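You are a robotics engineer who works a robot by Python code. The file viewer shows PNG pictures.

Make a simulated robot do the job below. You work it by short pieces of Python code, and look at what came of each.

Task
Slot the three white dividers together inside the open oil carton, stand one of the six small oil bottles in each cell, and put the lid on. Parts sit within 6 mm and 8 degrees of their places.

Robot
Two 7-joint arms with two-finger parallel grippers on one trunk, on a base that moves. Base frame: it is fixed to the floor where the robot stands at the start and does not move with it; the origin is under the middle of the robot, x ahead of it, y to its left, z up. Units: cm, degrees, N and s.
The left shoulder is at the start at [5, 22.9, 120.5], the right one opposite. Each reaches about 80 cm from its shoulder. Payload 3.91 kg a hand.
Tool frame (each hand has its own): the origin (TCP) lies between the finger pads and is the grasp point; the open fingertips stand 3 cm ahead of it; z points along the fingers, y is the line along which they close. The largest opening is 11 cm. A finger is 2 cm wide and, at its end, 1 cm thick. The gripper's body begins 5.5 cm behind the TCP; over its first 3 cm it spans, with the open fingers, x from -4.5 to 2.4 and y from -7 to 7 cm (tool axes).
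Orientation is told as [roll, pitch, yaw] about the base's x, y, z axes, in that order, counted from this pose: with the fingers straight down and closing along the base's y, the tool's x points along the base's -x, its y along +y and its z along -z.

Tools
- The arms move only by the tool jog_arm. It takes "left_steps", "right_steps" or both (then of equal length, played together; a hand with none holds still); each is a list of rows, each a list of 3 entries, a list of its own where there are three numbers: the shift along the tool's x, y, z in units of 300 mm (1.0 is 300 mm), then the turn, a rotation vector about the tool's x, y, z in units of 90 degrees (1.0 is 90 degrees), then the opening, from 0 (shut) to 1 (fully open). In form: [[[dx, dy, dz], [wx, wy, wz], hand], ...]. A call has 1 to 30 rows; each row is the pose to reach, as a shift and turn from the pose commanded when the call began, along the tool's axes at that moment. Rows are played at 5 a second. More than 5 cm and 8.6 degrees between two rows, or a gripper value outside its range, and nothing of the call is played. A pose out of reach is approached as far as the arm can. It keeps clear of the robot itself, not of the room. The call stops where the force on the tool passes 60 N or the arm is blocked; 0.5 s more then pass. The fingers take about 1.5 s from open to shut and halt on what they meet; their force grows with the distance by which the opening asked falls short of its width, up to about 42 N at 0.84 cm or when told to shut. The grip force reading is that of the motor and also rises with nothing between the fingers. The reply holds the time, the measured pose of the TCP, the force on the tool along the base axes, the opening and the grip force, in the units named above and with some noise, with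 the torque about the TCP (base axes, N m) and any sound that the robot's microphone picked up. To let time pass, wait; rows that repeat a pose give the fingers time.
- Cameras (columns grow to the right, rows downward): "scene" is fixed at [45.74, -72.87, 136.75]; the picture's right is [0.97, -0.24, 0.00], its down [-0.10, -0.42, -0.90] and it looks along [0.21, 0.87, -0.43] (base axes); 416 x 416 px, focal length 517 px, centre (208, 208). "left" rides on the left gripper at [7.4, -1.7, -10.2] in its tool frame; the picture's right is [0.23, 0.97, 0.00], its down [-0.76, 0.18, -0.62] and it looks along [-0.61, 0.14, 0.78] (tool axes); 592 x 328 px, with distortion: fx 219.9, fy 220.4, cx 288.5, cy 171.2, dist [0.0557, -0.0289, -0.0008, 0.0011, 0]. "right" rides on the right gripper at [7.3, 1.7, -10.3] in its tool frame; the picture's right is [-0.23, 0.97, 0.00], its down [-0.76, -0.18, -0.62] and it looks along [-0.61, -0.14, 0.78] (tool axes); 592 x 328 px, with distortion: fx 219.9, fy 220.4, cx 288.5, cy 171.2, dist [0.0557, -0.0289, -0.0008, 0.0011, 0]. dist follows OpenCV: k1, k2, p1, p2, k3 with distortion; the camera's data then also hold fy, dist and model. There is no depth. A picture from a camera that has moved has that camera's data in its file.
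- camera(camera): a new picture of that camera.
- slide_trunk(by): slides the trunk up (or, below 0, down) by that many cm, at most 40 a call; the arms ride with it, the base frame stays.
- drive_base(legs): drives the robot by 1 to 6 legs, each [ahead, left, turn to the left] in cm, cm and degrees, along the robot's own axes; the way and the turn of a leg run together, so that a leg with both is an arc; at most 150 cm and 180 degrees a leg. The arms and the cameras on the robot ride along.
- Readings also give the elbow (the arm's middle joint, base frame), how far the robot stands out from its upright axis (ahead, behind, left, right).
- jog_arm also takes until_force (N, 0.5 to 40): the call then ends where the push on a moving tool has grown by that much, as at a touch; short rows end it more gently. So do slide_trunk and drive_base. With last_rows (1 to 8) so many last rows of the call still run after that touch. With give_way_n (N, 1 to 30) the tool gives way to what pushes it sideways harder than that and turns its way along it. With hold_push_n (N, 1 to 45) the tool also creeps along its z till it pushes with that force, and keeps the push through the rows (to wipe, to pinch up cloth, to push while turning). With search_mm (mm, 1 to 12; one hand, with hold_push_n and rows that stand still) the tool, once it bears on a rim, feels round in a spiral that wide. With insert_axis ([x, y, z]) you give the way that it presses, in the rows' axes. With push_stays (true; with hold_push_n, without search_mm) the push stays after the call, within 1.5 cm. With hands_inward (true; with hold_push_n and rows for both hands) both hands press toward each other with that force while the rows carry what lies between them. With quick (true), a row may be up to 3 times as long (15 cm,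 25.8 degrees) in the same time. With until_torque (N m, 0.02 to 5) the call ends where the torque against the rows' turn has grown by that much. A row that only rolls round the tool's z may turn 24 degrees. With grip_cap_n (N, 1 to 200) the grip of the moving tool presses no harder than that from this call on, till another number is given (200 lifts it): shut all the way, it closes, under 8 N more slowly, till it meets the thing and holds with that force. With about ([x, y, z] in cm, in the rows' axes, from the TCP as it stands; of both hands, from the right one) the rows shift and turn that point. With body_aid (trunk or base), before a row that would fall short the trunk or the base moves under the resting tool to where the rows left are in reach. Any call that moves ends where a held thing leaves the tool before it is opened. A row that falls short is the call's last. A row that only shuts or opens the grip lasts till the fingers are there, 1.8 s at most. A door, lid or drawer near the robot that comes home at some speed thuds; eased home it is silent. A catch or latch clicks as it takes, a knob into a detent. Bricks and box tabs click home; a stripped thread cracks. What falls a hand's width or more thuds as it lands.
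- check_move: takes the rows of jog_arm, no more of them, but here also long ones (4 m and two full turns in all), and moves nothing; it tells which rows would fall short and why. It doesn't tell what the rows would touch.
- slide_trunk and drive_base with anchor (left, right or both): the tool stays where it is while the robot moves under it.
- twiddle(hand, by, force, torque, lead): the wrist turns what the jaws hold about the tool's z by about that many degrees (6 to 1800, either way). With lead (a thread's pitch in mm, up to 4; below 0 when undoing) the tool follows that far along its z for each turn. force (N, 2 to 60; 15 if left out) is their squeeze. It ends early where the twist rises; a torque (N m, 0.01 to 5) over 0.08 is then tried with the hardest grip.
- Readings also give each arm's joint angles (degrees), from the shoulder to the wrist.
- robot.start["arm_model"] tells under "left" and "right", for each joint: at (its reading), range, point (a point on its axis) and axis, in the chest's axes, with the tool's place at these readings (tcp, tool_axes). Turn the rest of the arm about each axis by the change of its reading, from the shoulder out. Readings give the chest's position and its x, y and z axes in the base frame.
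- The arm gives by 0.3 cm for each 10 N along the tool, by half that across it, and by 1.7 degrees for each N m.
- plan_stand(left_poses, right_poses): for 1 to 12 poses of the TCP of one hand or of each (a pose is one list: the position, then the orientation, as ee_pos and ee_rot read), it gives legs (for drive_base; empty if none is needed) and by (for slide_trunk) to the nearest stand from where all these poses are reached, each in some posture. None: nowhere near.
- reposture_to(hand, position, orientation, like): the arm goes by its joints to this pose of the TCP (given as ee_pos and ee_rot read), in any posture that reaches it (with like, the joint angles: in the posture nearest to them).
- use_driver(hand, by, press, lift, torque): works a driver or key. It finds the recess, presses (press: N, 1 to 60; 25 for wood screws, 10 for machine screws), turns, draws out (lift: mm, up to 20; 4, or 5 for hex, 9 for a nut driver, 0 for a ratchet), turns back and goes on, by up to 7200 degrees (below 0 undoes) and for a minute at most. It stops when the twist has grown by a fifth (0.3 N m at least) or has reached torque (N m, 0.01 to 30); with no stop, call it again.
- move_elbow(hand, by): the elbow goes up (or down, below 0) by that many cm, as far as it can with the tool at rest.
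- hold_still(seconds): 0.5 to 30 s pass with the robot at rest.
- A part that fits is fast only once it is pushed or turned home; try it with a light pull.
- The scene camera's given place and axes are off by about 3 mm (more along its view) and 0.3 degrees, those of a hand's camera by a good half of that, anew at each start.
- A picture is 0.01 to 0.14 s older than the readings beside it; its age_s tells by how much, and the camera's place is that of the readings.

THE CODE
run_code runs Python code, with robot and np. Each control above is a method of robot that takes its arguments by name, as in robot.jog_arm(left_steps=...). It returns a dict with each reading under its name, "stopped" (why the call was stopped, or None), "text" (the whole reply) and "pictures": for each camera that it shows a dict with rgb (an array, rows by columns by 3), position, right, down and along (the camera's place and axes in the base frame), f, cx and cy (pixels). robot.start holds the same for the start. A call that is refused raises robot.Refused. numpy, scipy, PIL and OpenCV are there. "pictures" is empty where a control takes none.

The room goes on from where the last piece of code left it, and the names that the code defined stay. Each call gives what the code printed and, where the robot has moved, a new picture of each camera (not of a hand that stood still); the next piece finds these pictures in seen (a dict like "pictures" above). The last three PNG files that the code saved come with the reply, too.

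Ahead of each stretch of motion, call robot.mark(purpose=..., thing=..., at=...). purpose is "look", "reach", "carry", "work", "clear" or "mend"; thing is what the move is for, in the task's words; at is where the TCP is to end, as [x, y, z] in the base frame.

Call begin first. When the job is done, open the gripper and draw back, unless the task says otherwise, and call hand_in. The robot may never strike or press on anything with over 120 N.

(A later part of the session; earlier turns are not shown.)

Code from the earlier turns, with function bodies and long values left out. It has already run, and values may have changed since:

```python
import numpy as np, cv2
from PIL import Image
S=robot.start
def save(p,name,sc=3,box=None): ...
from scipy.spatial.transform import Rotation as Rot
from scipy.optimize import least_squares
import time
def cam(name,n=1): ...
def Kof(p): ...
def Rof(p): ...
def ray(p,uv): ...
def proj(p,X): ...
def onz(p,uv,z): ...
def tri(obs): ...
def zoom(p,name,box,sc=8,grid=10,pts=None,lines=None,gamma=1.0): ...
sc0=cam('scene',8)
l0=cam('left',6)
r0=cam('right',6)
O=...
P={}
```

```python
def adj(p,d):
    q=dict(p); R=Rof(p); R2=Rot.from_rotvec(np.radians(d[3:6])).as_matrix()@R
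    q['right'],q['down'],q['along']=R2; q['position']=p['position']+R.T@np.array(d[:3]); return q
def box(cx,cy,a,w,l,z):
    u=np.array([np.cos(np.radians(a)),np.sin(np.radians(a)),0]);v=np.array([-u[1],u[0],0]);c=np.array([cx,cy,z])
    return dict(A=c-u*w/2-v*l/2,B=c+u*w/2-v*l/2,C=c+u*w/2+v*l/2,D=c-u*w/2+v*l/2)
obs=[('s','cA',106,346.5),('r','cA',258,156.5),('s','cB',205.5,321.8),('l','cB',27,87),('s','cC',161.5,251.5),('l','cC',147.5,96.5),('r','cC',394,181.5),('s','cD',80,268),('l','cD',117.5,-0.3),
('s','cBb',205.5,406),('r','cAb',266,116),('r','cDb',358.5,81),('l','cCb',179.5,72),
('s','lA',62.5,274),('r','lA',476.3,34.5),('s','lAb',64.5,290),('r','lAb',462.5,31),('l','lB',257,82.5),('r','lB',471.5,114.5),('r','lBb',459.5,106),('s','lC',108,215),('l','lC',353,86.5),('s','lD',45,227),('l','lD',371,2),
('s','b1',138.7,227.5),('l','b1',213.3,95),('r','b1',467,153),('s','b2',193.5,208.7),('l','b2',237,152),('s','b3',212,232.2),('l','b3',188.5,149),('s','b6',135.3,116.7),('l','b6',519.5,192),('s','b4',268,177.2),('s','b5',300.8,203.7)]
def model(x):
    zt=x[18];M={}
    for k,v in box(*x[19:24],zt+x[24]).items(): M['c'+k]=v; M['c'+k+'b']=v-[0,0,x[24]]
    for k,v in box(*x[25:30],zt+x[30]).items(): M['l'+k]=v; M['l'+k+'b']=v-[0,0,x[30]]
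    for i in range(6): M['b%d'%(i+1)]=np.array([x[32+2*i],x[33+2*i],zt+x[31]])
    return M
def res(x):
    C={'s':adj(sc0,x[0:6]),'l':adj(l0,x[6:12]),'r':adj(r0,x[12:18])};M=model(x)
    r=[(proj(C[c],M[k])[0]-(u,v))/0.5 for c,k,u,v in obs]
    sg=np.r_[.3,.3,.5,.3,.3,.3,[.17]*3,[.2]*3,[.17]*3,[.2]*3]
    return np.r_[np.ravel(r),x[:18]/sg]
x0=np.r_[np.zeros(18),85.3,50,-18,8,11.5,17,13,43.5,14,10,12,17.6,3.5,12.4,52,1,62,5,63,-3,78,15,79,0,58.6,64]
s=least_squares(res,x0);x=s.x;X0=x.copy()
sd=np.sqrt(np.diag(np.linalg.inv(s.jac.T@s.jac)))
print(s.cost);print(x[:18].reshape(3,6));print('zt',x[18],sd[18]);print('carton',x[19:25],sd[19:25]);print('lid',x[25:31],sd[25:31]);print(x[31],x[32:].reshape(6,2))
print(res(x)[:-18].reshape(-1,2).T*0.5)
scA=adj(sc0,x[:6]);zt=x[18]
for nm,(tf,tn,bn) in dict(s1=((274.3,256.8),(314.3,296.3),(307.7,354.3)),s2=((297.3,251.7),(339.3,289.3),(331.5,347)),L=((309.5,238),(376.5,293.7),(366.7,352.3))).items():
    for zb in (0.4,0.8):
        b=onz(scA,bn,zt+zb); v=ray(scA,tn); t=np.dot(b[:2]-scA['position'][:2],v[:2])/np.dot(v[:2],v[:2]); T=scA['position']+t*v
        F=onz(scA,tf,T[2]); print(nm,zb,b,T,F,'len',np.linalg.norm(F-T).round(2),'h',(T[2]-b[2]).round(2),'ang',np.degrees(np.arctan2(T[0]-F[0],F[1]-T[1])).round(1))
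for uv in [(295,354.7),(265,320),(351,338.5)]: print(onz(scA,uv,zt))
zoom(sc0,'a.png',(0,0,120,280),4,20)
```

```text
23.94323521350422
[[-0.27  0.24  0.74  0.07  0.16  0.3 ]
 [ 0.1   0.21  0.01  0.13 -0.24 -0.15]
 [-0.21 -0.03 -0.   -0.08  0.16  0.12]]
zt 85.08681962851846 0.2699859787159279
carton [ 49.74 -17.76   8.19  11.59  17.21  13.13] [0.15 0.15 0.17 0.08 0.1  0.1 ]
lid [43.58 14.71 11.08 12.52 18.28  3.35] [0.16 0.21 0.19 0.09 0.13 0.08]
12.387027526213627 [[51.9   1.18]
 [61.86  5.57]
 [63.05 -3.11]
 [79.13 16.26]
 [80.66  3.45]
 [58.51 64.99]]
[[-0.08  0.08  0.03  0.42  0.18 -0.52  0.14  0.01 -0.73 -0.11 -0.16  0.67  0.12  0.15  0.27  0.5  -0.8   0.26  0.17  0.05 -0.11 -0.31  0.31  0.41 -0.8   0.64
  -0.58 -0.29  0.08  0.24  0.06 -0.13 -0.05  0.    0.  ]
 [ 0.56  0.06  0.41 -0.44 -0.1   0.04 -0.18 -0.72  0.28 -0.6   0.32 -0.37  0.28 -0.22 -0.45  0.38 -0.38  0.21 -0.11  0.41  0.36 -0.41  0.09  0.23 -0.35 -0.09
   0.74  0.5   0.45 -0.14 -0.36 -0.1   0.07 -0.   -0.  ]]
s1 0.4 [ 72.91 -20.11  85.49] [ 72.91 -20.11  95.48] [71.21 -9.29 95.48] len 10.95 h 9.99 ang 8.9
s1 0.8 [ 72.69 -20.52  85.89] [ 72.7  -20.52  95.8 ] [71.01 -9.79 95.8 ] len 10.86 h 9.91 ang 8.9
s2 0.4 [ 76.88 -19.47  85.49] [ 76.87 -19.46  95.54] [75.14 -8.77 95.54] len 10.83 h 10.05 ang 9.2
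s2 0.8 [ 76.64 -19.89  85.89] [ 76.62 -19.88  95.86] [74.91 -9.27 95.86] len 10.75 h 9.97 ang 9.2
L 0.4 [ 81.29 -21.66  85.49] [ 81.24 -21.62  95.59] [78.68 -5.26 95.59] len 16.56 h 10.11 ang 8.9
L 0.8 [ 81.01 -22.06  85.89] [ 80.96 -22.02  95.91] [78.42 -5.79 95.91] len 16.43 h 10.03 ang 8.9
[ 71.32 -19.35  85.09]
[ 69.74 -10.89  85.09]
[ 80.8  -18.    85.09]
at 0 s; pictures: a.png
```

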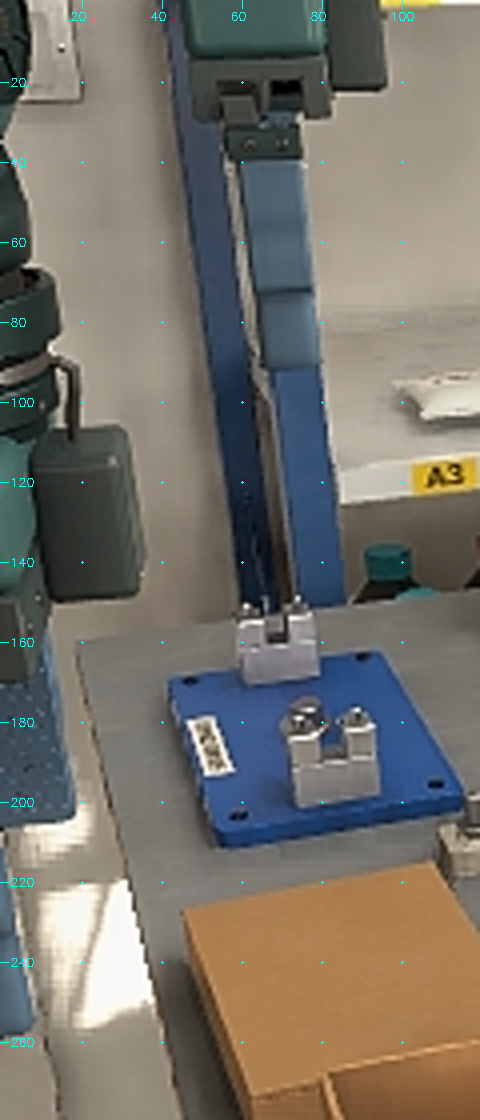

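```python
lA=adj(l0,X0[6:12]);rA=adj(r0,X0[12:18])
print('table corner near right',onz(rA,(240,105),zt),'edge',onz(rA,(400,37.5),zt),onz(rA,(490,0),zt))
print('table far-left near corner',onz(scA,(19,160),zt),'far far',onz(scA,(186,138.5),zt),onz(lA,(482,210),zt))
print('leg foot',onz(rA,(283,38),0), onz(scA,(69,395),0))
print('shelf label',tri([(scA,(111,118.5)),(lA,(579,171))]))
print('shelf pts', tri([(scA,(118,98)),(lA,(600,205))]))
for uv in [(85,117),(330,90),(68,82),(270,68)]: print(uv,onz(scA,uv,97))
def pose(p,yaw): return list(p)+[0,0,yaw]
try:
    r=robot.plan_stand(right_poses=[pose((79.8,-13.6,96.5),98),pose((79.8,-13.6,113),98),pose((49.7,-17.8,96),98),pose((49.7,-17.8,112),98),pose((80.7,3.5,99),8)],left_poses=[pose((58.5,65,99),8),pose((79,16,99),8),pose((50,-23,99),8),pose((50,-23,113),8)])
    print(r['text'])
except Exception as e: print(e)
try:
    r=robot.plan_stand(right_poses=[pose((79.8,-13.6,96.5),98),pose((79.8,-13.6,113),98),pose((49.7,-17.8,96),98),pose((49.7,-17.8,112),98)])
    print(r['text'])
except Exception as e: print(e)
```

```text
table corner near right [ 42.13 -31.01  85.09] edge [37.99 -4.07 85.09] [36.16  7.51 85.09]
table far-left near corner [26.18 72.23 85.09] far far [75.42 80.51 85.09] [75.13 80.24 85.09]
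leg foot [ 44.74 -25.67   0.  ] [30.36 67.8   0.  ]
shelf label (array([52.78, 80.7 , 92.91]), [array([-0.,  0.]), array([-0.,  0.])])
shelf pts (array([56.11, 85.17, 98.42]), [array([ 1.7, -2. ]), array([-0.2, -3.5])])
(85, 117) [45.31 69.3  97.  ]
(330, 90) [124.77  84.14  97.  ]
(68, 82) [ 40.68 115.44  97.  ]
(270, 68) [118.2  124.27  97.  ]
legs: None
by: None
legs: [[15.0, 7.5, 0.0], [0.0, 0.0, 60.0]]
by: 0.0
at 0 s; pictures: scene
```

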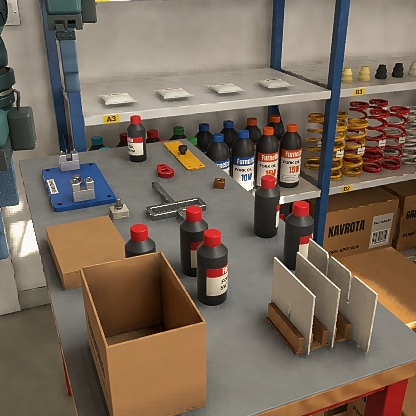

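```python
AM=S['arm_model']
R0=np.diag([-1.,1,-1])
def Rt(rpy): return Rot.from_euler('xyz',rpy,degrees=True).as_matrix()@R0
def rpy(R): return Rot.from_matrix(R@R0.T).as_euler('xyz',degrees=True)
def rodr(a,t):
    K=np.array([[0,-a[2],a[1]],[a[2],0,-a[0]],[-a[1],a[0],0]]);return np.eye(3)+np.sin(t)*K+(1-np.cos(t))*K@K
AX={h:np.array(AM[h]['axis'])/np.linalg.norm(AM[h]['axis'],axis=1)[:,None] for h in AM}
def fk(h,q):
    m=AM[h];R=np.eye(3);t=np.zeros(3);pts=[];axs=[]
    for i in range(7):
        p=np.array(m['point'][i]);a=AX[h][i]
        pts.append(R@p+t);axs.append(R@a)
        Ri=rodr(a,np.radians(q[i]-m['at'][i]));t=R@(p-Ri@p)+t;R=R@Ri
    return R@np.array(m['tcp'])+t,R@np.array(m['tool_axes']).T,np.array(pts),np.array(axs)
def ik(h,p,R,q0,it=80,mg=2):
    q=np.array(q0,float);rg=np.array(AM[h]['range']);lo=rg[:,0]+mg;hi=rg[:,1]-mg
    for _ in range(it):
        pp,RR,pts,axs=fk(h,q)
        e=np.r_[p-pp,20*Rot.from_matrix(R@RR.T).as_rotvec()]
        if np.linalg.norm(e)<0.02: break
        J=np.vstack([np.cross(axs,pp-pts).T,20*axs.T])
        act=np.ones(7)
        for k in range(3):
            Ja=J*act;dq=np.degrees(Ja.T@np.linalg.solve(Ja@Ja.T+2*np.eye(6),e))
            bad=((q<=lo)&(dq<0))|((q>=hi)&(dq>0))
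            if not bad.any():break
            act[bad]=0
        dq*=min(1,15/ (np.abs(dq).max()+1e-9));q=np.clip(q+dq,lo,hi)
    return q,np.linalg.norm(e)
def tochest(p,R,st):
    Rb=Rot.from_euler('z',st[2],degrees=True).as_matrix()
    return Rb.T@(np.array(p,float)-[st[0],st[1],st[3]]),Rb.T@R
for h in AM:
    pts=np.array(AM[h]['point']);print(h,np.linalg.norm(pts[3]-pts[1]),np.linalg.norm(pts[5]-pts[3]),np.linalg.norm(AM[h]['tcp']-pts[5]))
    d=[np.linalg.norm(fk(h,[0,0,0,e,0,0,0])[2][5]-pts[1]) for e in (2,10,20,30,144)];print(d)
rng=np.random.default_rng(0)
def feas(h,p,R,st,n=6):
    pc,Rc=tochest(p,R,st);best=None
    for i in range(n):
        q0=AM[h]['at'] if i==0 else np.array(AM[h]['at'])+rng.normal(0,40,7)
        q,e=ik(h,pc,Rc,q0)
        if best is None or e<best[1]:best=(q,e)
        if e<0.05:break
    return best
for st in [(15,0,8.5,120.4),(18,3,8.5,120.4),(20,5,8.5,125)]:
    print(st)
    for h,p,y in [('right',(79.8,-13.6,96.5),98),('right',(79.8,-13.6,96.5),-82),('right',(79.8,-13.6,112),98),('right',(49.7,-17.8,96),98),('right',(49.7,-17.8,96),-82),('right',(49.7,-17.8,96),8),('right',(80.7,3.5,99),8),('left',(79,16,99),8),('left',(58.5,65,99),8),('left',(50,-12,99),8),('left',(50,-12,99),-82)]:
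        q,e=feas(h,p,Rt([0,0,y]),st);print(h,p,y,q.round(0),round(e,2))
```

```text
left 31.062660864774607 30.068210788139687 19.000005263157167
[np.float64(61.060127058931805), np.float64(61.115431523080666), np.float64(60.76607139619776), np.float64(59.95437043918861), np.float64(22.663991725329943)]
right 31.070083681895678 30.06874456973553 19.000005263157167
[np.float64(61.06867980714502), np.float64(61.123860625835604), np.float64(60.774289765500924), np.float64(59.962317205088304), np.float64(22.66563780368763)]
(15, 0, 8.5, 120.4)
right (79.8, -13.6, 96.5) 98 [ 113.   26. -145.   95. -113.   37. -170.] 13.42
right (79.8, -13.6, 96.5) -82 [  77.   23.  -69.   49. -110.   93.  -66.] 0.02
right (79.8, -13.6, 112) 98 [103.  22. -97.  44. -80.  97. 113.] 0.02
right (49.7, -17.8, 96) 98 [ 125.   42. -145.  141. -106.   57. -170.] 4.33
right (49.7, -17.8, 96) -82 [  62.   64.  -71.  135. -104.   93.  -21.] 0.0
right (49.7, -17.8, 96) 8 [  59.   63.  -69.  135. -104.   95. -111.] 0.01
right (80.7, 3.5, 99) 8 [  88.  -14.  -84.    4.  -97.   86. -163.] 1.38
left (79, 16, 99) 8 [  93.   -8. -123.   19.  -57.   80. -157.] 1.52
left (58.5, 65, 99) 8 [ 103.   64. -117.   64.  -87.   75. -170.] 5.69
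left (50, -12, 99) 8 [ 109.  -19. -111.   82.  -66.   66.  -88.] 0.01
left (50, -12, 99) -82 [  91.  -15.  -95.   84.  -90.   85. -170.] 0.9
(18, 3, 8.5, 120.4)
right (79.8, -13.6, 96.5) 98 [  61.   24.  -40.   64. -132.  107.  111.] 0.0
right (79.8, -13.6, 96.5) -82 [  74.   32.  -68.   64. -108.   95.  -62.] 0.01
right (79.8, -13.6, 112) 98 [ 135.   31. -145.  109. -102.   47. -170.] 16.31
right (49.7, -17.8, 96) 98 [ 122.   45. -145.  142. -105.   61. -170.] 5.13
right (49.7, -17.8, 96) -82 [  59.   73.  -71.  141. -104.   90.  -23.] 0.0
right (49.7, -17.8, 96) 8 [  56.   73.  -68.  141. -104.   91. -113.] 0.0
right (80.7, 3.5, 99) 8 [  82.    5.  -73.   39. -107.   94. -147.] 0.01
left (79, 16, 99) 8 [  93.   -7. -112.   25.  -68.   83. -150.] 0.01
left (58.5, 65, 99) 8 [  99.   69. -107.   72.  -90.   80. -170.] 3.73
left (50, -12, 99) 8 [ 95. -21. -98.  81. -84.  81. -79.] 0.01
left (50, -12, 99) -82 [  95.  -21.  -98.   81.  -84.   81. -169.] 0.02
(20, 5, 8.5, 125)
right (79.8, -13.6, 96.5) 98 [  51.   25.  -32.   69. -139.  107.  109.] 0.01
right (79.8, -13.6, 96.5) -82 [  68.   37.  -69.   69. -109.   91.  -61.] 0.01
right (79.8, -13.6, 112) 98 [ 131.   34. -145.  111. -106.   49. -170.] 15.01
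right (49.7, -17.8, 96) 98 [ 110.   52. -145.  142. -118.   64. -170.] 4.73
right (49.7, -17.8, 96) -82 [  50.   78.  -75.  142. -114.   82.  -25.] 0.04
right (49.7, -17.8, 96) 8 [  48.   78.  -72.  142. -114.   82. -115.] 0.04
right (80.7, 3.5, 99) 8 [  76.   12.  -74.   52. -109.   91. -142.] 0.02
left (79, 16, 99) 8 [  90.   -4. -114.   37.  -70.   76. -142.] 0.01
left (58.5, 65, 99) 8 [  93.   71. -107.   77.  -90.   75. -170.] 2.51
left (50, -12, 99) 8 [  77.  -21.  -93.   81. -102.   88.  -76.] 1.29
left (50, -12, 99) -82 [  77.  -21.  -93.   81. -102.   88. -166.] 1.3
at 0 s; pictures: none, as the robot has not moved
```

```python
zoom(l0,'a.png',(20,80,240,260),6,10,gamma=0.6)
zoom(l0,'b.png',(340,120,520,300),6,10,gamma=0.6)
zoom(r0,'c.png',(350,85,550,260),6,10,gamma=0.6)
def tool_cam(p,pos,rot):
    R=Rt(rot);q=dict(p);q['position']=R.T@(p['position']-pos)
    for k in('right','down','along'):q[k]=R.T@p[k]
    return q
for h,p in(('left',l0),('right',r0)):
    q=tool_cam(p,np.array(S[h+'_ee_pos']),S[h+'_ee_rot']);print(h,q['position'],np.round(Rof(q),4).tolist())
rr=robot.camera(camera='right');print(rr['text']);print(rr.keys())
for i in range(4):
    rr=robot.camera(camera='right');print(rr['pictures']['right']['position'],rr['pictures']['right']['along'].tolist(),rr.get('right_ee_pos'))
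```

```text
left [  7.48  -1.91 -10.28] [[0.2262, 0.9741, 0.0009], [-0.7603, 0.1771, -0.625], [-0.609, 0.1407, 0.7806]]
right [  7.24   1.72 -10.26] [[-0.2294, 0.9733, -0.0007], [-0.7603, -0.1796, -0.6243], [-0.6077, -0.1427, 0.7812]]
taken
dict_keys(['stopped', 'text', 'taken', 'pictures'])
[ 29.14 -18.66 123.7 ] [0.6066, -0.1416, -0.7822] None
[ 29.14 -18.66 123.7 ] [0.6066, -0.1416, -0.7822] None
[ 29.14 -18.66 123.7 ] [0.6066, -0.1416, -0.7822] None
[ 29.14 -18.66 123.7 ] [0.6066, -0.1416, -0.7822] None
at 0 s; pictures: a.png, b.png, c.png
```

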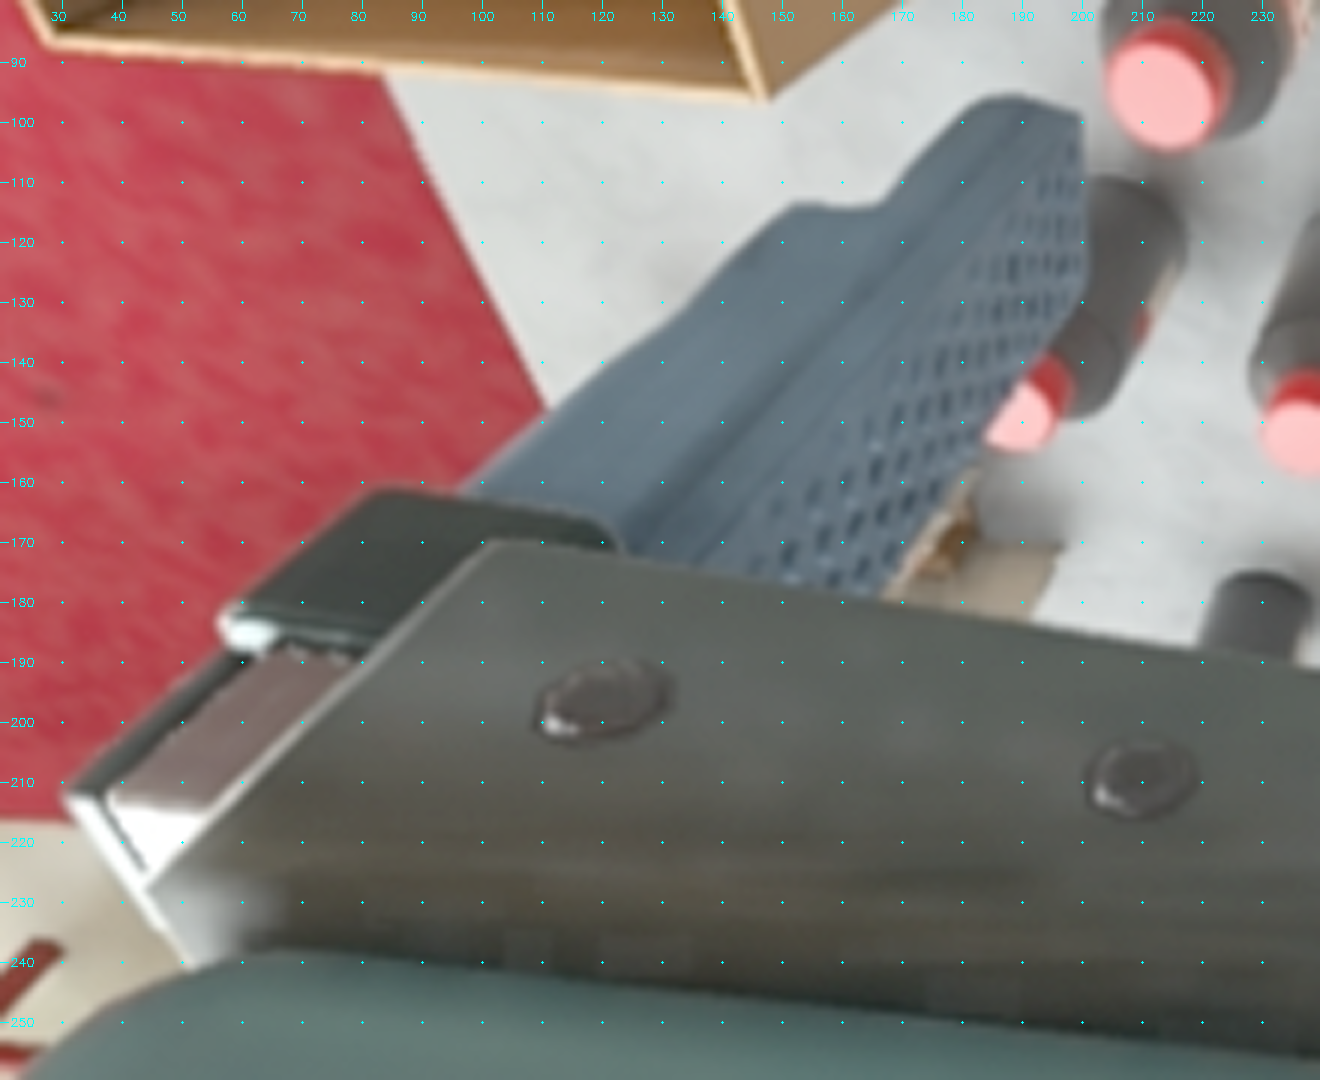

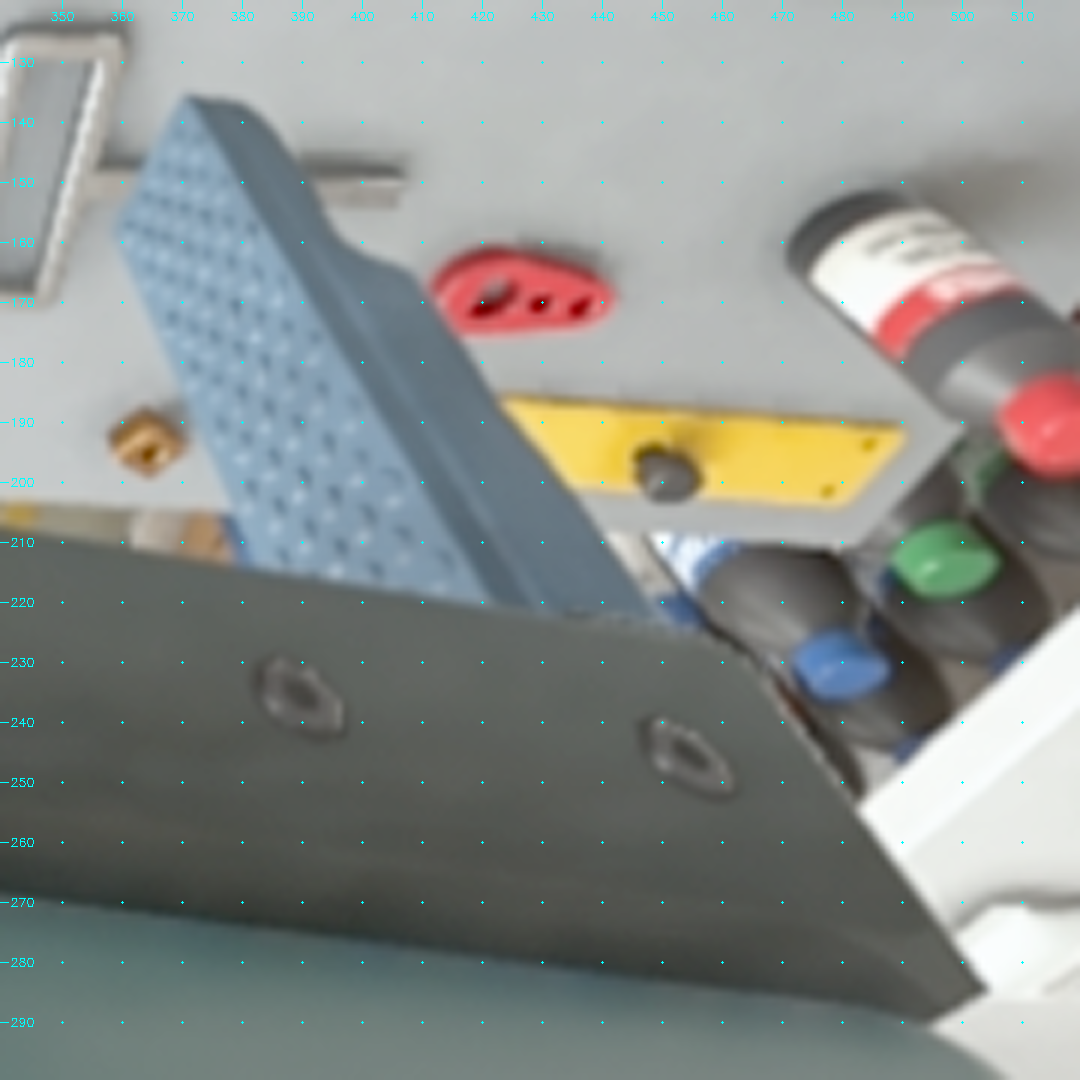

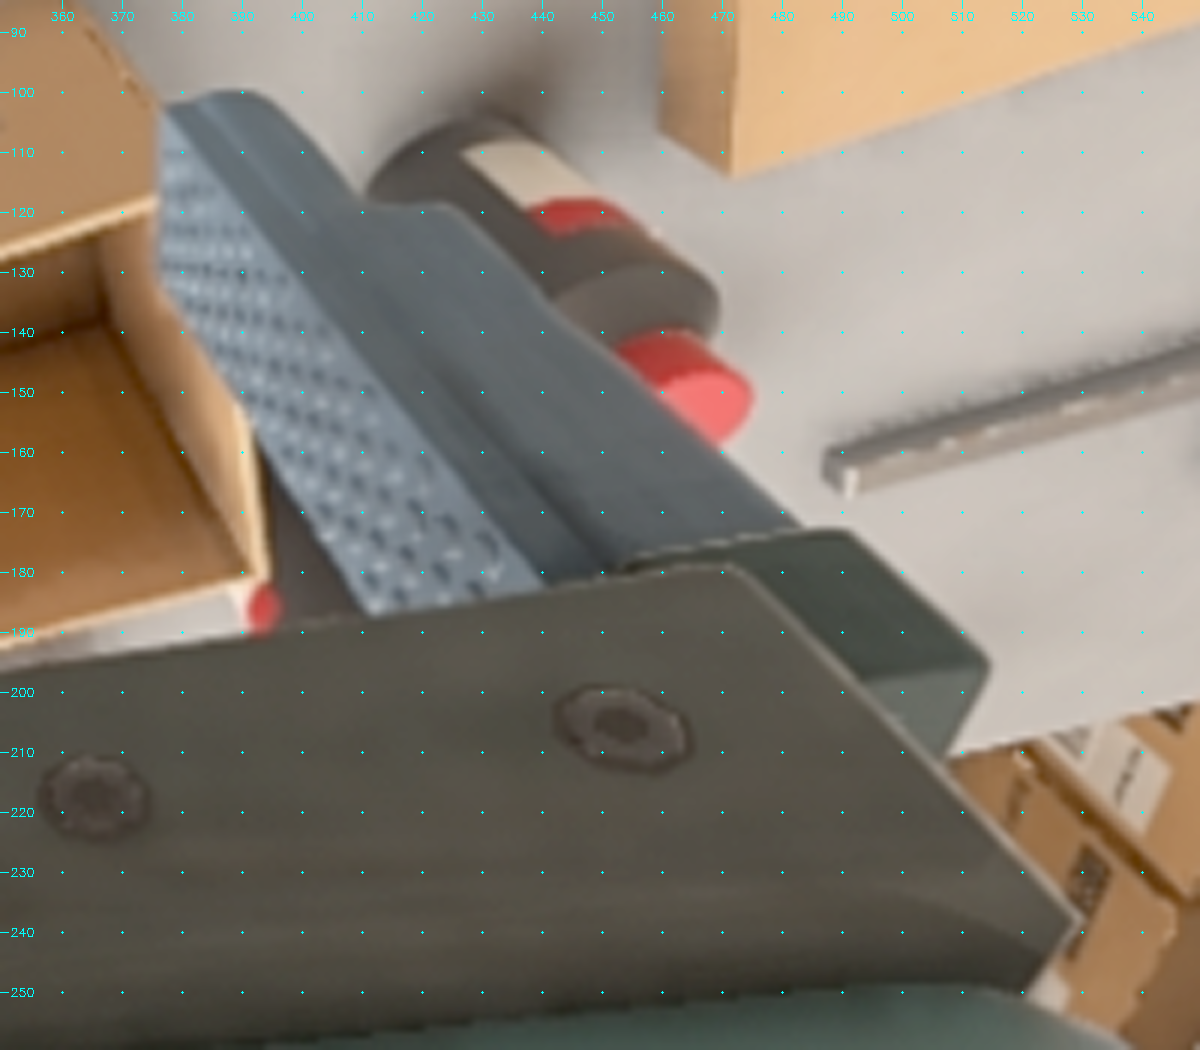

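```python
lT=tool_cam(l0,np.array(S['left_ee_pos']),[0,0,0]); rT=tool_cam(r0,np.array(S['right_ee_pos']),[0,0,0])
def onplane(p,uv,n,d):
    v=ray(p,uv);n=np.array(n,float);return p['position']+v*(d-n@p['position'])/(n@v)
for T in(lT,rT): print(proj(T,[(1,-5.5,3),(-1,-5.5,3),(1,5.5,3),(-1,5.5,3)]))
for uv in [(200,99),(188,95.5),(181,98),(167,114),(152,113.5),(132,133),(97,162)]: print(uv,onplane(lT,uv,(1,0,0),1.0))
for uv in [(376.5,102),(388,99.5),(395,101),(410,118.5),(425,118.5),(441,137),(483,172)]: print(uv,onplane(rT,uv,(1,0,0),1.0))
for uv in [(200,99),(200.5,131),(167,179),(138,175)]: print(uv,onplane(lT,uv,(0,1,0),-5.5))
for uv in [(371,135.5),(358.5,156),(380,213),(422,221)]: print(uv,onplane(lT,uv,(0,1,0),5.5))
for uv in [(376.5,102),(376,132),(412,187),(440,182)]: print(uv,onplane(rT,uv,(0,1,0),5.5))
# bottle profile
B=X0[32:].reshape(6,2)
for uv in [(196.5,252),(227.8,252),(203.5,233),(220.5,233),(203.7,243.5),(196.6,299)]:
    c=np.r_[B[2],0];n=c-scA['position'];n[2]=0;n/=np.linalg.norm(n);X=onplane(scA,uv,n,n@c);print(uv,np.linalg.norm(X[:2]-B[2]).round(2),(X[2]-zt).round(2))
```

```text
[[209.03 106.41]
 [208.87 134.31]
 [371.76 141.7 ]
 [359.31 164.29]]
[[206.72 138.47]
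 [219.11 161.57]
 [372.02 102.39]
 [371.77 131.06]]
(200, 99) [ 1.   -6.26  3.75]
(188, 95.5) [ 1.   -7.03  3.86]
(181, 98) [ 1.   -7.24  3.28]
(167, 114) [ 1.   -7.14  1.01]
(152, 113.5) [ 1.   -7.76  0.73]
(132, 133) [ 1.   -7.68 -1.31]
(97, 162) [ 1.   -7.74 -3.54]
(376.5, 102) [1.   5.74 2.92]
(388, 99.5) [1.   6.39 2.9 ]
(395, 101) [1.   6.65 2.5 ]
(410, 118.5) [1.   6.55 0.22]
(425, 118.5) [ 1.    7.12 -0.07]
(441, 137) [ 1.    6.98 -1.81]
(483, 172) [ 1.    7.09 -4.24]
(200, 99) [ 2.14 -5.5   1.28]
(200.5, 131) [ 0.22 -5.5   1.25]
(167, 179) [ 0.39 -5.5  -3.22]
(138, 175) [ 2.04 -5.5  -4.9 ]
(371, 135.5) [1.2  5.5  3.51]
(358.5, 156) [-0.73  5.5   3.71]
(380, 213) [-0.99  5.5  -1.72]
(422, 221) [ 1.22  5.5  -4.01]
(376.5, 102) [1.37 5.5  2.14]
(376, 132) [-0.58  5.5   2.11]
(412, 187) [-0.53  5.5  -2.98]
(440, 182) [ 1.27  5.5  -4.64]
(196.5, 252) 2.49 8.74
(227.8, 252) 2.51 8.79
(203.5, 233) 1.37 12.21
(220.5, 233) 1.3 12.23
(203.7, 243.5) 1.34 10.31
(196.6, 299) 2.53 -0.39
at 0 s; pictures: none, as the robot has not moved
```

```python
A=np.radians(8.8);U=np.array([np.cos(A),np.sin(A),0]);V=np.array([-np.sin(A),np.cos(A),0])
def uv(u,v,z): return u*U+v*V+[0,0,z]
for v0 in (0,8):
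  for u in (70,74,78,82,86,90):
    t=time.time()
    r=robot.plan_stand(right_poses=[pose(uv(u,v0-23,100),0)],left_poses=[pose(uv(u,v0+23,100),20)])
    print(v0,u,r['legs'],r['by'],round(time.time()-t,1))
```

```text
0 70 [[22.5, 0.0, 0.0]] 0.0 0.4
0 74 [[22.5, 0.0, 0.0], [0.0, 0.0, 15.0]] 0.0 0.5
0 78 [[22.5, 0.0, 0.0], [0.0, 0.0, 15.0]] 0.0 0.5
0 82 [[22.5, 0.0, 0.0], [0.0, 0.0, 15.0]] 0.0 0.5
0 86 None None 0.4
0 90 None None 0.4
8 70 [[22.5, 0.0, 0.0]] 0.0 0.5
8 74 [[22.5, 0.0, 0.0], [0.0, 0.0, 15.0]] 0.0 0.4
8 78 [[22.5, 0.0, 0.0]] 0.0 0.5
8 82 None None 0.6
8 86 None None 0.5
8 90 None None 0.6
at 0 s; pictures: scene
```

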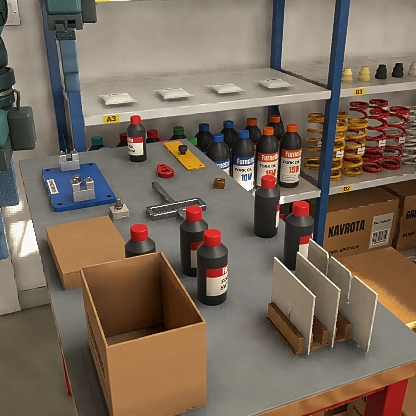

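```python
def Rz(a): return Rot.from_euler('z',a,degrees=True).as_matrix()
def Ry(a): return Rot.from_euler('y',a,degrees=True).as_matrix()
def Rx(a): return Rot.from_euler('x',a,degrees=True).as_matrix()
def RT(yaw,tilt=0):
    # tilt>0: wrist leans toward the camera side (+x tool)
    return Rz(yaw)@R0@Ry(-tilt)
print(RT(0,20)[:,2])
def row(p0,Ra,p,R,g):
    return [(Ra.T@(np.array(p)-p0)/30).tolist(),(Rot.from_matrix(Ra.T@R).as_rotvec(degrees=True)/90).tolist(),float(g)]
for uvp in [(102,170),(43,228),(462,230),(504,285)]: print(onplane(adj(lT,X0[6:12]),uvp,(1,0,0),2.2))
for uvp in [(472,179),(528,238),(121,226),(82,289),(491,173),(514,196)]: print(onplane(adj(rT,X0[12:18]),uvp,(1,0,0),2.2),onplane(adj(rT,X0[12:18]),uvp,(1,0,0),1.2))
def fr(c,a):
    return lambda X,Y,Z: np.array([c[0],c[1],85.1])+Rz(a)@np.array([X,Y,Z],float)
CF=fr((49.74,-17.76),8.2); LF=fr((79.9,-13.5),8.9); S1=fr((72.05,-14.7),8.9); S2=fr((76,-14.1),8.9)
for st in [(18,0,-5,120.4),(17,0,-10,122)]:
    print(st)
    for h,p,y,t in [('left',LF(0,4.5,11),98.9,-40),('left',LF(0,4.5,25),98.9,-40),('left',CF(0,4.5,25),98.2,-40),('left',CF(0,4.5,11),98.2,-40),
      ('left',LF(0,5.2,11),-81.1,30),('left',LF(0,5.2,25),-81.1,30),('left',CF(0,5.2,25),-81.8,30),('left',CF(0,5.2,11),-81.8,30),
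      ('right',S1(0,-3,11),-81.1,-10),('right',S1(0,-3,25),-81.1,-10),('right',S2(0,-3,11),-81.1,-10),('right',CF(-3,-2.8,25),-171.8,-10),('right',CF(-3,-2.8,11),-171.8,-10)]:
        q,e=feas(h,p,RT(y,t),st,12);print(h,p,y,t,q.round(0),round(e,2))
```

```text
[ 0.34  0.   -0.94]
[ 2.2  -6.06 -5.35]
[ 2.2  -6.05 -7.36]
[ 2.2   5.85 -5.42]
[ 2.2   5.91 -7.35]
[ 2.2   5.52 -5.49] [ 1.2   6.3  -4.55]
[ 2.2   5.48 -7.39] [ 1.2   6.26 -6.83]
[ 2.2  -5.99 -5.09] [ 1.2  -7.46 -4.08]
[ 2.2  -5.74 -7.34] [ 1.2  -7.16 -6.76]
[ 2.2   6.05 -5.37] [ 1.2   6.94 -4.42]
[ 2.2   6.   -6.26] [ 1.2   6.88 -5.47]
(18, 0, -5, 120.4)
left [79.2  -9.05 96.1 ] 98.9 -40 [  90.    8. -113.   52.  -42.   42.  -54.] 0.0
left [ 79.2   -9.05 110.1 ] 98.9 -40 [ 105.   10. -112.   55.  -38.   52.  -47.] 0.01
left [ 49.1  -13.31 110.1 ] 98.2 -40 [ 146.    2. -129.  123.  -48.    3.    7.] 0.01
left [ 49.1  -13.31  96.1 ] 98.2 -40 [ 133.  -19. -145.  120.  -33.  -22.   -9.] 0.0
left [79.1  -8.36 96.1 ] -81.1 30 [  96.    2. -125.   48.  -37.   47.  129.] 0.01
left [ 79.1   -8.36 110.1 ] -81.1 30 [ 92. -21.  45.  12. 162.  93. 118.] 2.86
left [ 49.   -12.61 110.1 ] -81.8 30 [ 112.   15.  -97.  118.  -86.   52. -150.] 0.0
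left [ 49.   -12.61  96.1 ] -81.8 30 [  99.   10. -114.  118. -113.   42. -137.] 0.01
right [ 72.51 -17.66  96.1 ] -81.1 -10 [  72.   25.  -69.   70. -101.   92.  -63.] 0.0
right [ 72.51 -17.66 110.1 ] -81.1 -10 [ 86.  24. -67.  68. -93. 104. -59.] 0.0
right [ 76.46 -17.06  96.1 ] -81.1 -10 [  75.   17.  -69.   53. -102.   91.  -70.] 0.0
right [ 47.17 -20.96 110.1 ] -171.8 -10 [ 88.  56. -66. 140. -83. 102.  70.] 0.0
right [ 47.17 -20.96  96.1 ] -171.8 -10 [  59.   58.  -72.  142. -116.   93.   66.] 0.0
(17, 0, -10, 122)
left [79.2  -9.05 96.1 ] 98.9 -40 [  89.   15. -114.   55.  -43.   40.  -54.] 0.0
left [ 79.2   -9.05 110.1 ] 98.9 -40 [ 105.   17. -114.   60.  -40.   49.  -45.] 0.01
left [ 49.1  -13.31 110.1 ] 98.2 -40 [ 148.    1. -136.  126.  -54.   -3.   15.] 0.0
left [ 49.1  -13.31  96.1 ] 98.2 -40 [ 124.   -8. -145.  121.  -14.  -22.  -37.] 0.01
left [79.1  -8.36 96.1 ] -81.1 30 [  96.   20. -119.   79. -101.   30. -170.] 7.92
left [ 79.1   -8.36 110.1 ] -81.1 30 [  97.   25.  -95.   84. -100.   54. -170.] 8.72
left [ 49.   -12.61 110.1 ] -81.8 30 [ 111.   20. -100.  121.  -90.   51. -146.] 0.0
left [ 49.   -12.61  96.1 ] -81.8 30 [  98.   15. -116.  119. -119.   42. -134.] 0.01
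right [ 72.51 -17.66  96.1 ] -81.1 -10 [  73.   14.  -70.   57. -103.   90.  -69.] 0.0
right [ 72.51 -17.66 110.1 ] -81.1 -10 [ 87.  14. -68.  57. -95. 102. -66.] 0.0
right [ 76.46 -17.06  96.1 ] -81.1 -10 [  77.    3.  -70.   34. -103.   88.  -80.] 0.0
right [ 47.17 -20.96 110.1 ] -171.8 -10 [ 85.  49. -68. 135. -89. 101.  66.] 0.0
right [ 47.17 -20.96  96.1 ] -171.8 -10 [  58.   50.  -73.  135. -119.   93.   61.] 0.01
at 0 s; pictures: none, as the robot has not moved
```

```python
sc1=cam('scene',24)
zoom(sc1,'a.png',(260,295,375,365),12,5,gamma=0.7)
RK=lambda X:(Rz(-8.9)@(X-S1(0,0,0)))
for b,t in [((303.3,352.5),(303.7,336.8)),((297,353.5),(298,338.2))]:
    pb=onz(scA,b,zt+0.4);n=Rz(8.9)[:,1];pt=onplane(scA,t,n,n@pb);print(RK(pb),RK(pt))
pb=onz(scA,(295,354.7),zt);n=Rz(8.9)[:,1];print(RK(pb))
for t in [(298,338.2),(303.7,336.8),(312.7,333.5),(322,331),(327.6,329.7),(336.5,327),(345.7,324),(351,322.8)]:
    print(t,RK(onplane(scA,t,n,n@pb)))
for t in [(314.3,296.3),(339.3,289.3),(376.5,293.7),(274.3,256.8),(297.3,251.7),(309.5,238)]: print(RK(onz(scA,t,95.55)))
```

```text
[-0.37 -4.92  0.39] [-0.59 -4.92  3.29]
[-1.31 -4.75  0.39] [-1.4  -4.75  3.17]
[-1.44 -4.48 -0.01]
(298, 338.2) [-1.21 -4.48  2.9 ]
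(303.7, 336.8) [-0.28 -4.48  2.86]
(312.7, 333.5) [ 1.2  -4.48  2.99]
(322, 331) [ 2.76 -4.48  2.95]
(327.6, 329.7) [ 3.72 -4.48  2.89]
(336.5, 327) [ 5.25 -4.48  2.91]
(345.7, 324) [ 6.84 -4.48  2.98]
(351, 322.8) [ 7.79 -4.48  2.92]
[-0.04 -5.56 10.45]
[ 4.01 -5.46 10.45]
[ 8.05 -8.21 10.45]
[-0.05  5.37 10.45]
[ 3.96  5.37 10.45]
[ 8.06  8.36 10.45]
at 0 s; pictures: a.png
```

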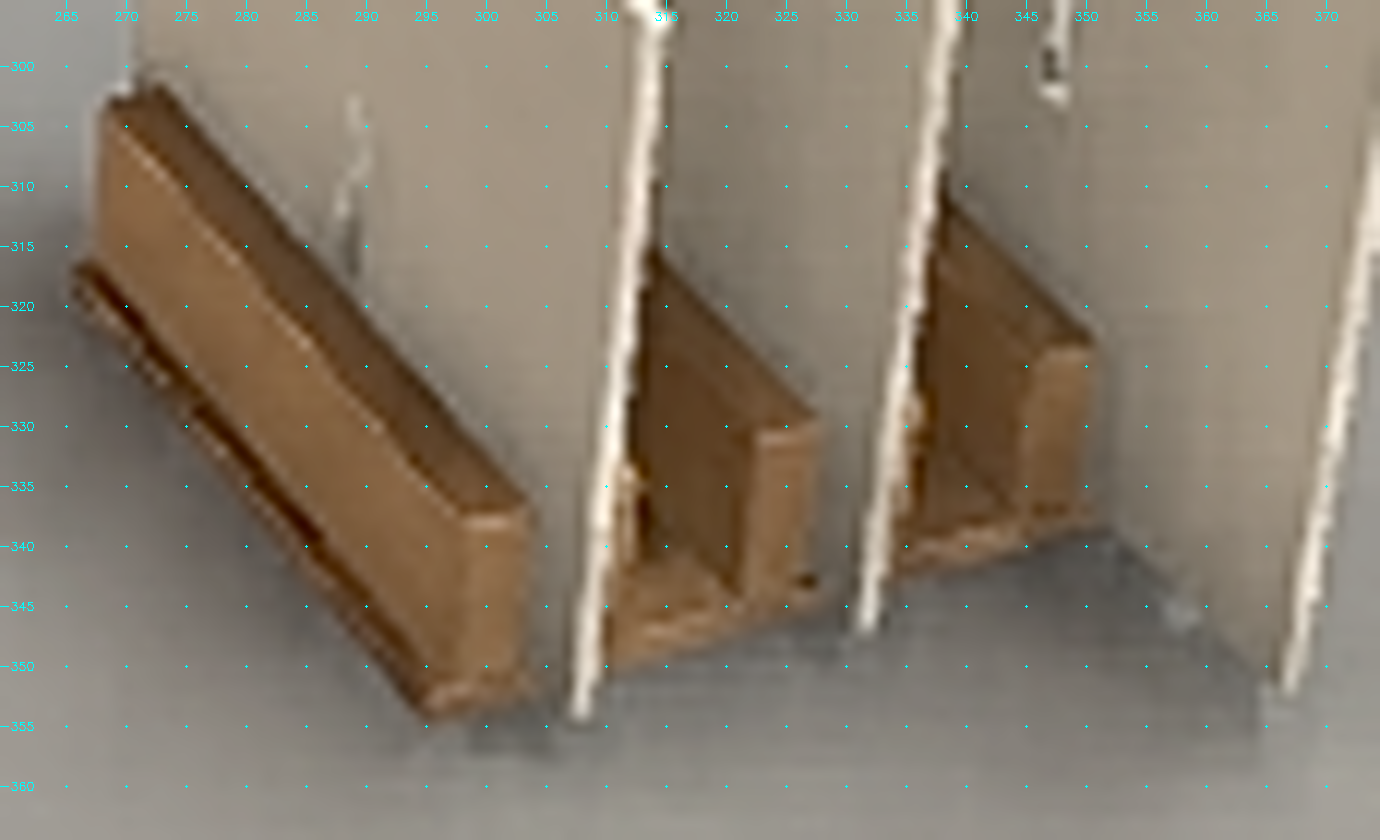

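```python
robot.mark(purpose="reach",thing="long white divider",at=[79.8,-12.3,96.2])
r=robot.drive_base(legs=[[18.5,0,0]])
print(r['text']);last=r
sc2=cam('scene',12); l2=cam('left',6); r2=cam('right',6)
save(sc2,'a.png',3);save(l2,'b.png',2.5);save(r2,'c.png',2.5)
```

```text
clock: 1.8
left_ee_pos: [62.82, 11.31, 121.59]
left_ee_rot: [0.0, 0.1, 0.2]
left_ft_force: [0.2, -0.8, -0.6]
left_moment: [0.0, 0.02, -0.02]
left_opening: 11.05
left_grip_force: 0.1
left_joint angles: [127.6, 28.5, -104.8, 90.6, -57.5, 94.2, -120.9]
left_elbow: [46.25, 36.07, 137.13]
right_ee_pos: [54.74, -20.33, 113.45]
right_ee_rot: [0.0, 0.1, 0.1]
right_ft_force: [0.0, 0.1, 0.2]
right_moment: [-0.03, -0.01, -0.02]
right_opening: 10.99
right_grip_force: 0.0
right_joint angles: [84.1, 49.9, -58.3, 120.8, -78.8, 115.1, -107.7]
right_elbow: [44.77, -45.52, 119.43]
trunk travel left (down, up): [-42.5, 7.8]
robot x, y, heading: [18.37, 0.0, -0.1]
stands out: [49.2, 29.5, 42.7, 52.4]
chest position: [18.33, 0.06, 120.52]
chest axes: [[1.0, 0.0, -0.0006], [0.0, 1.0, 0.0], [0.0006, 0.0, 1.0]]
at 2 s; pictures: scene, right, left, a.png, b.png, c.png
```

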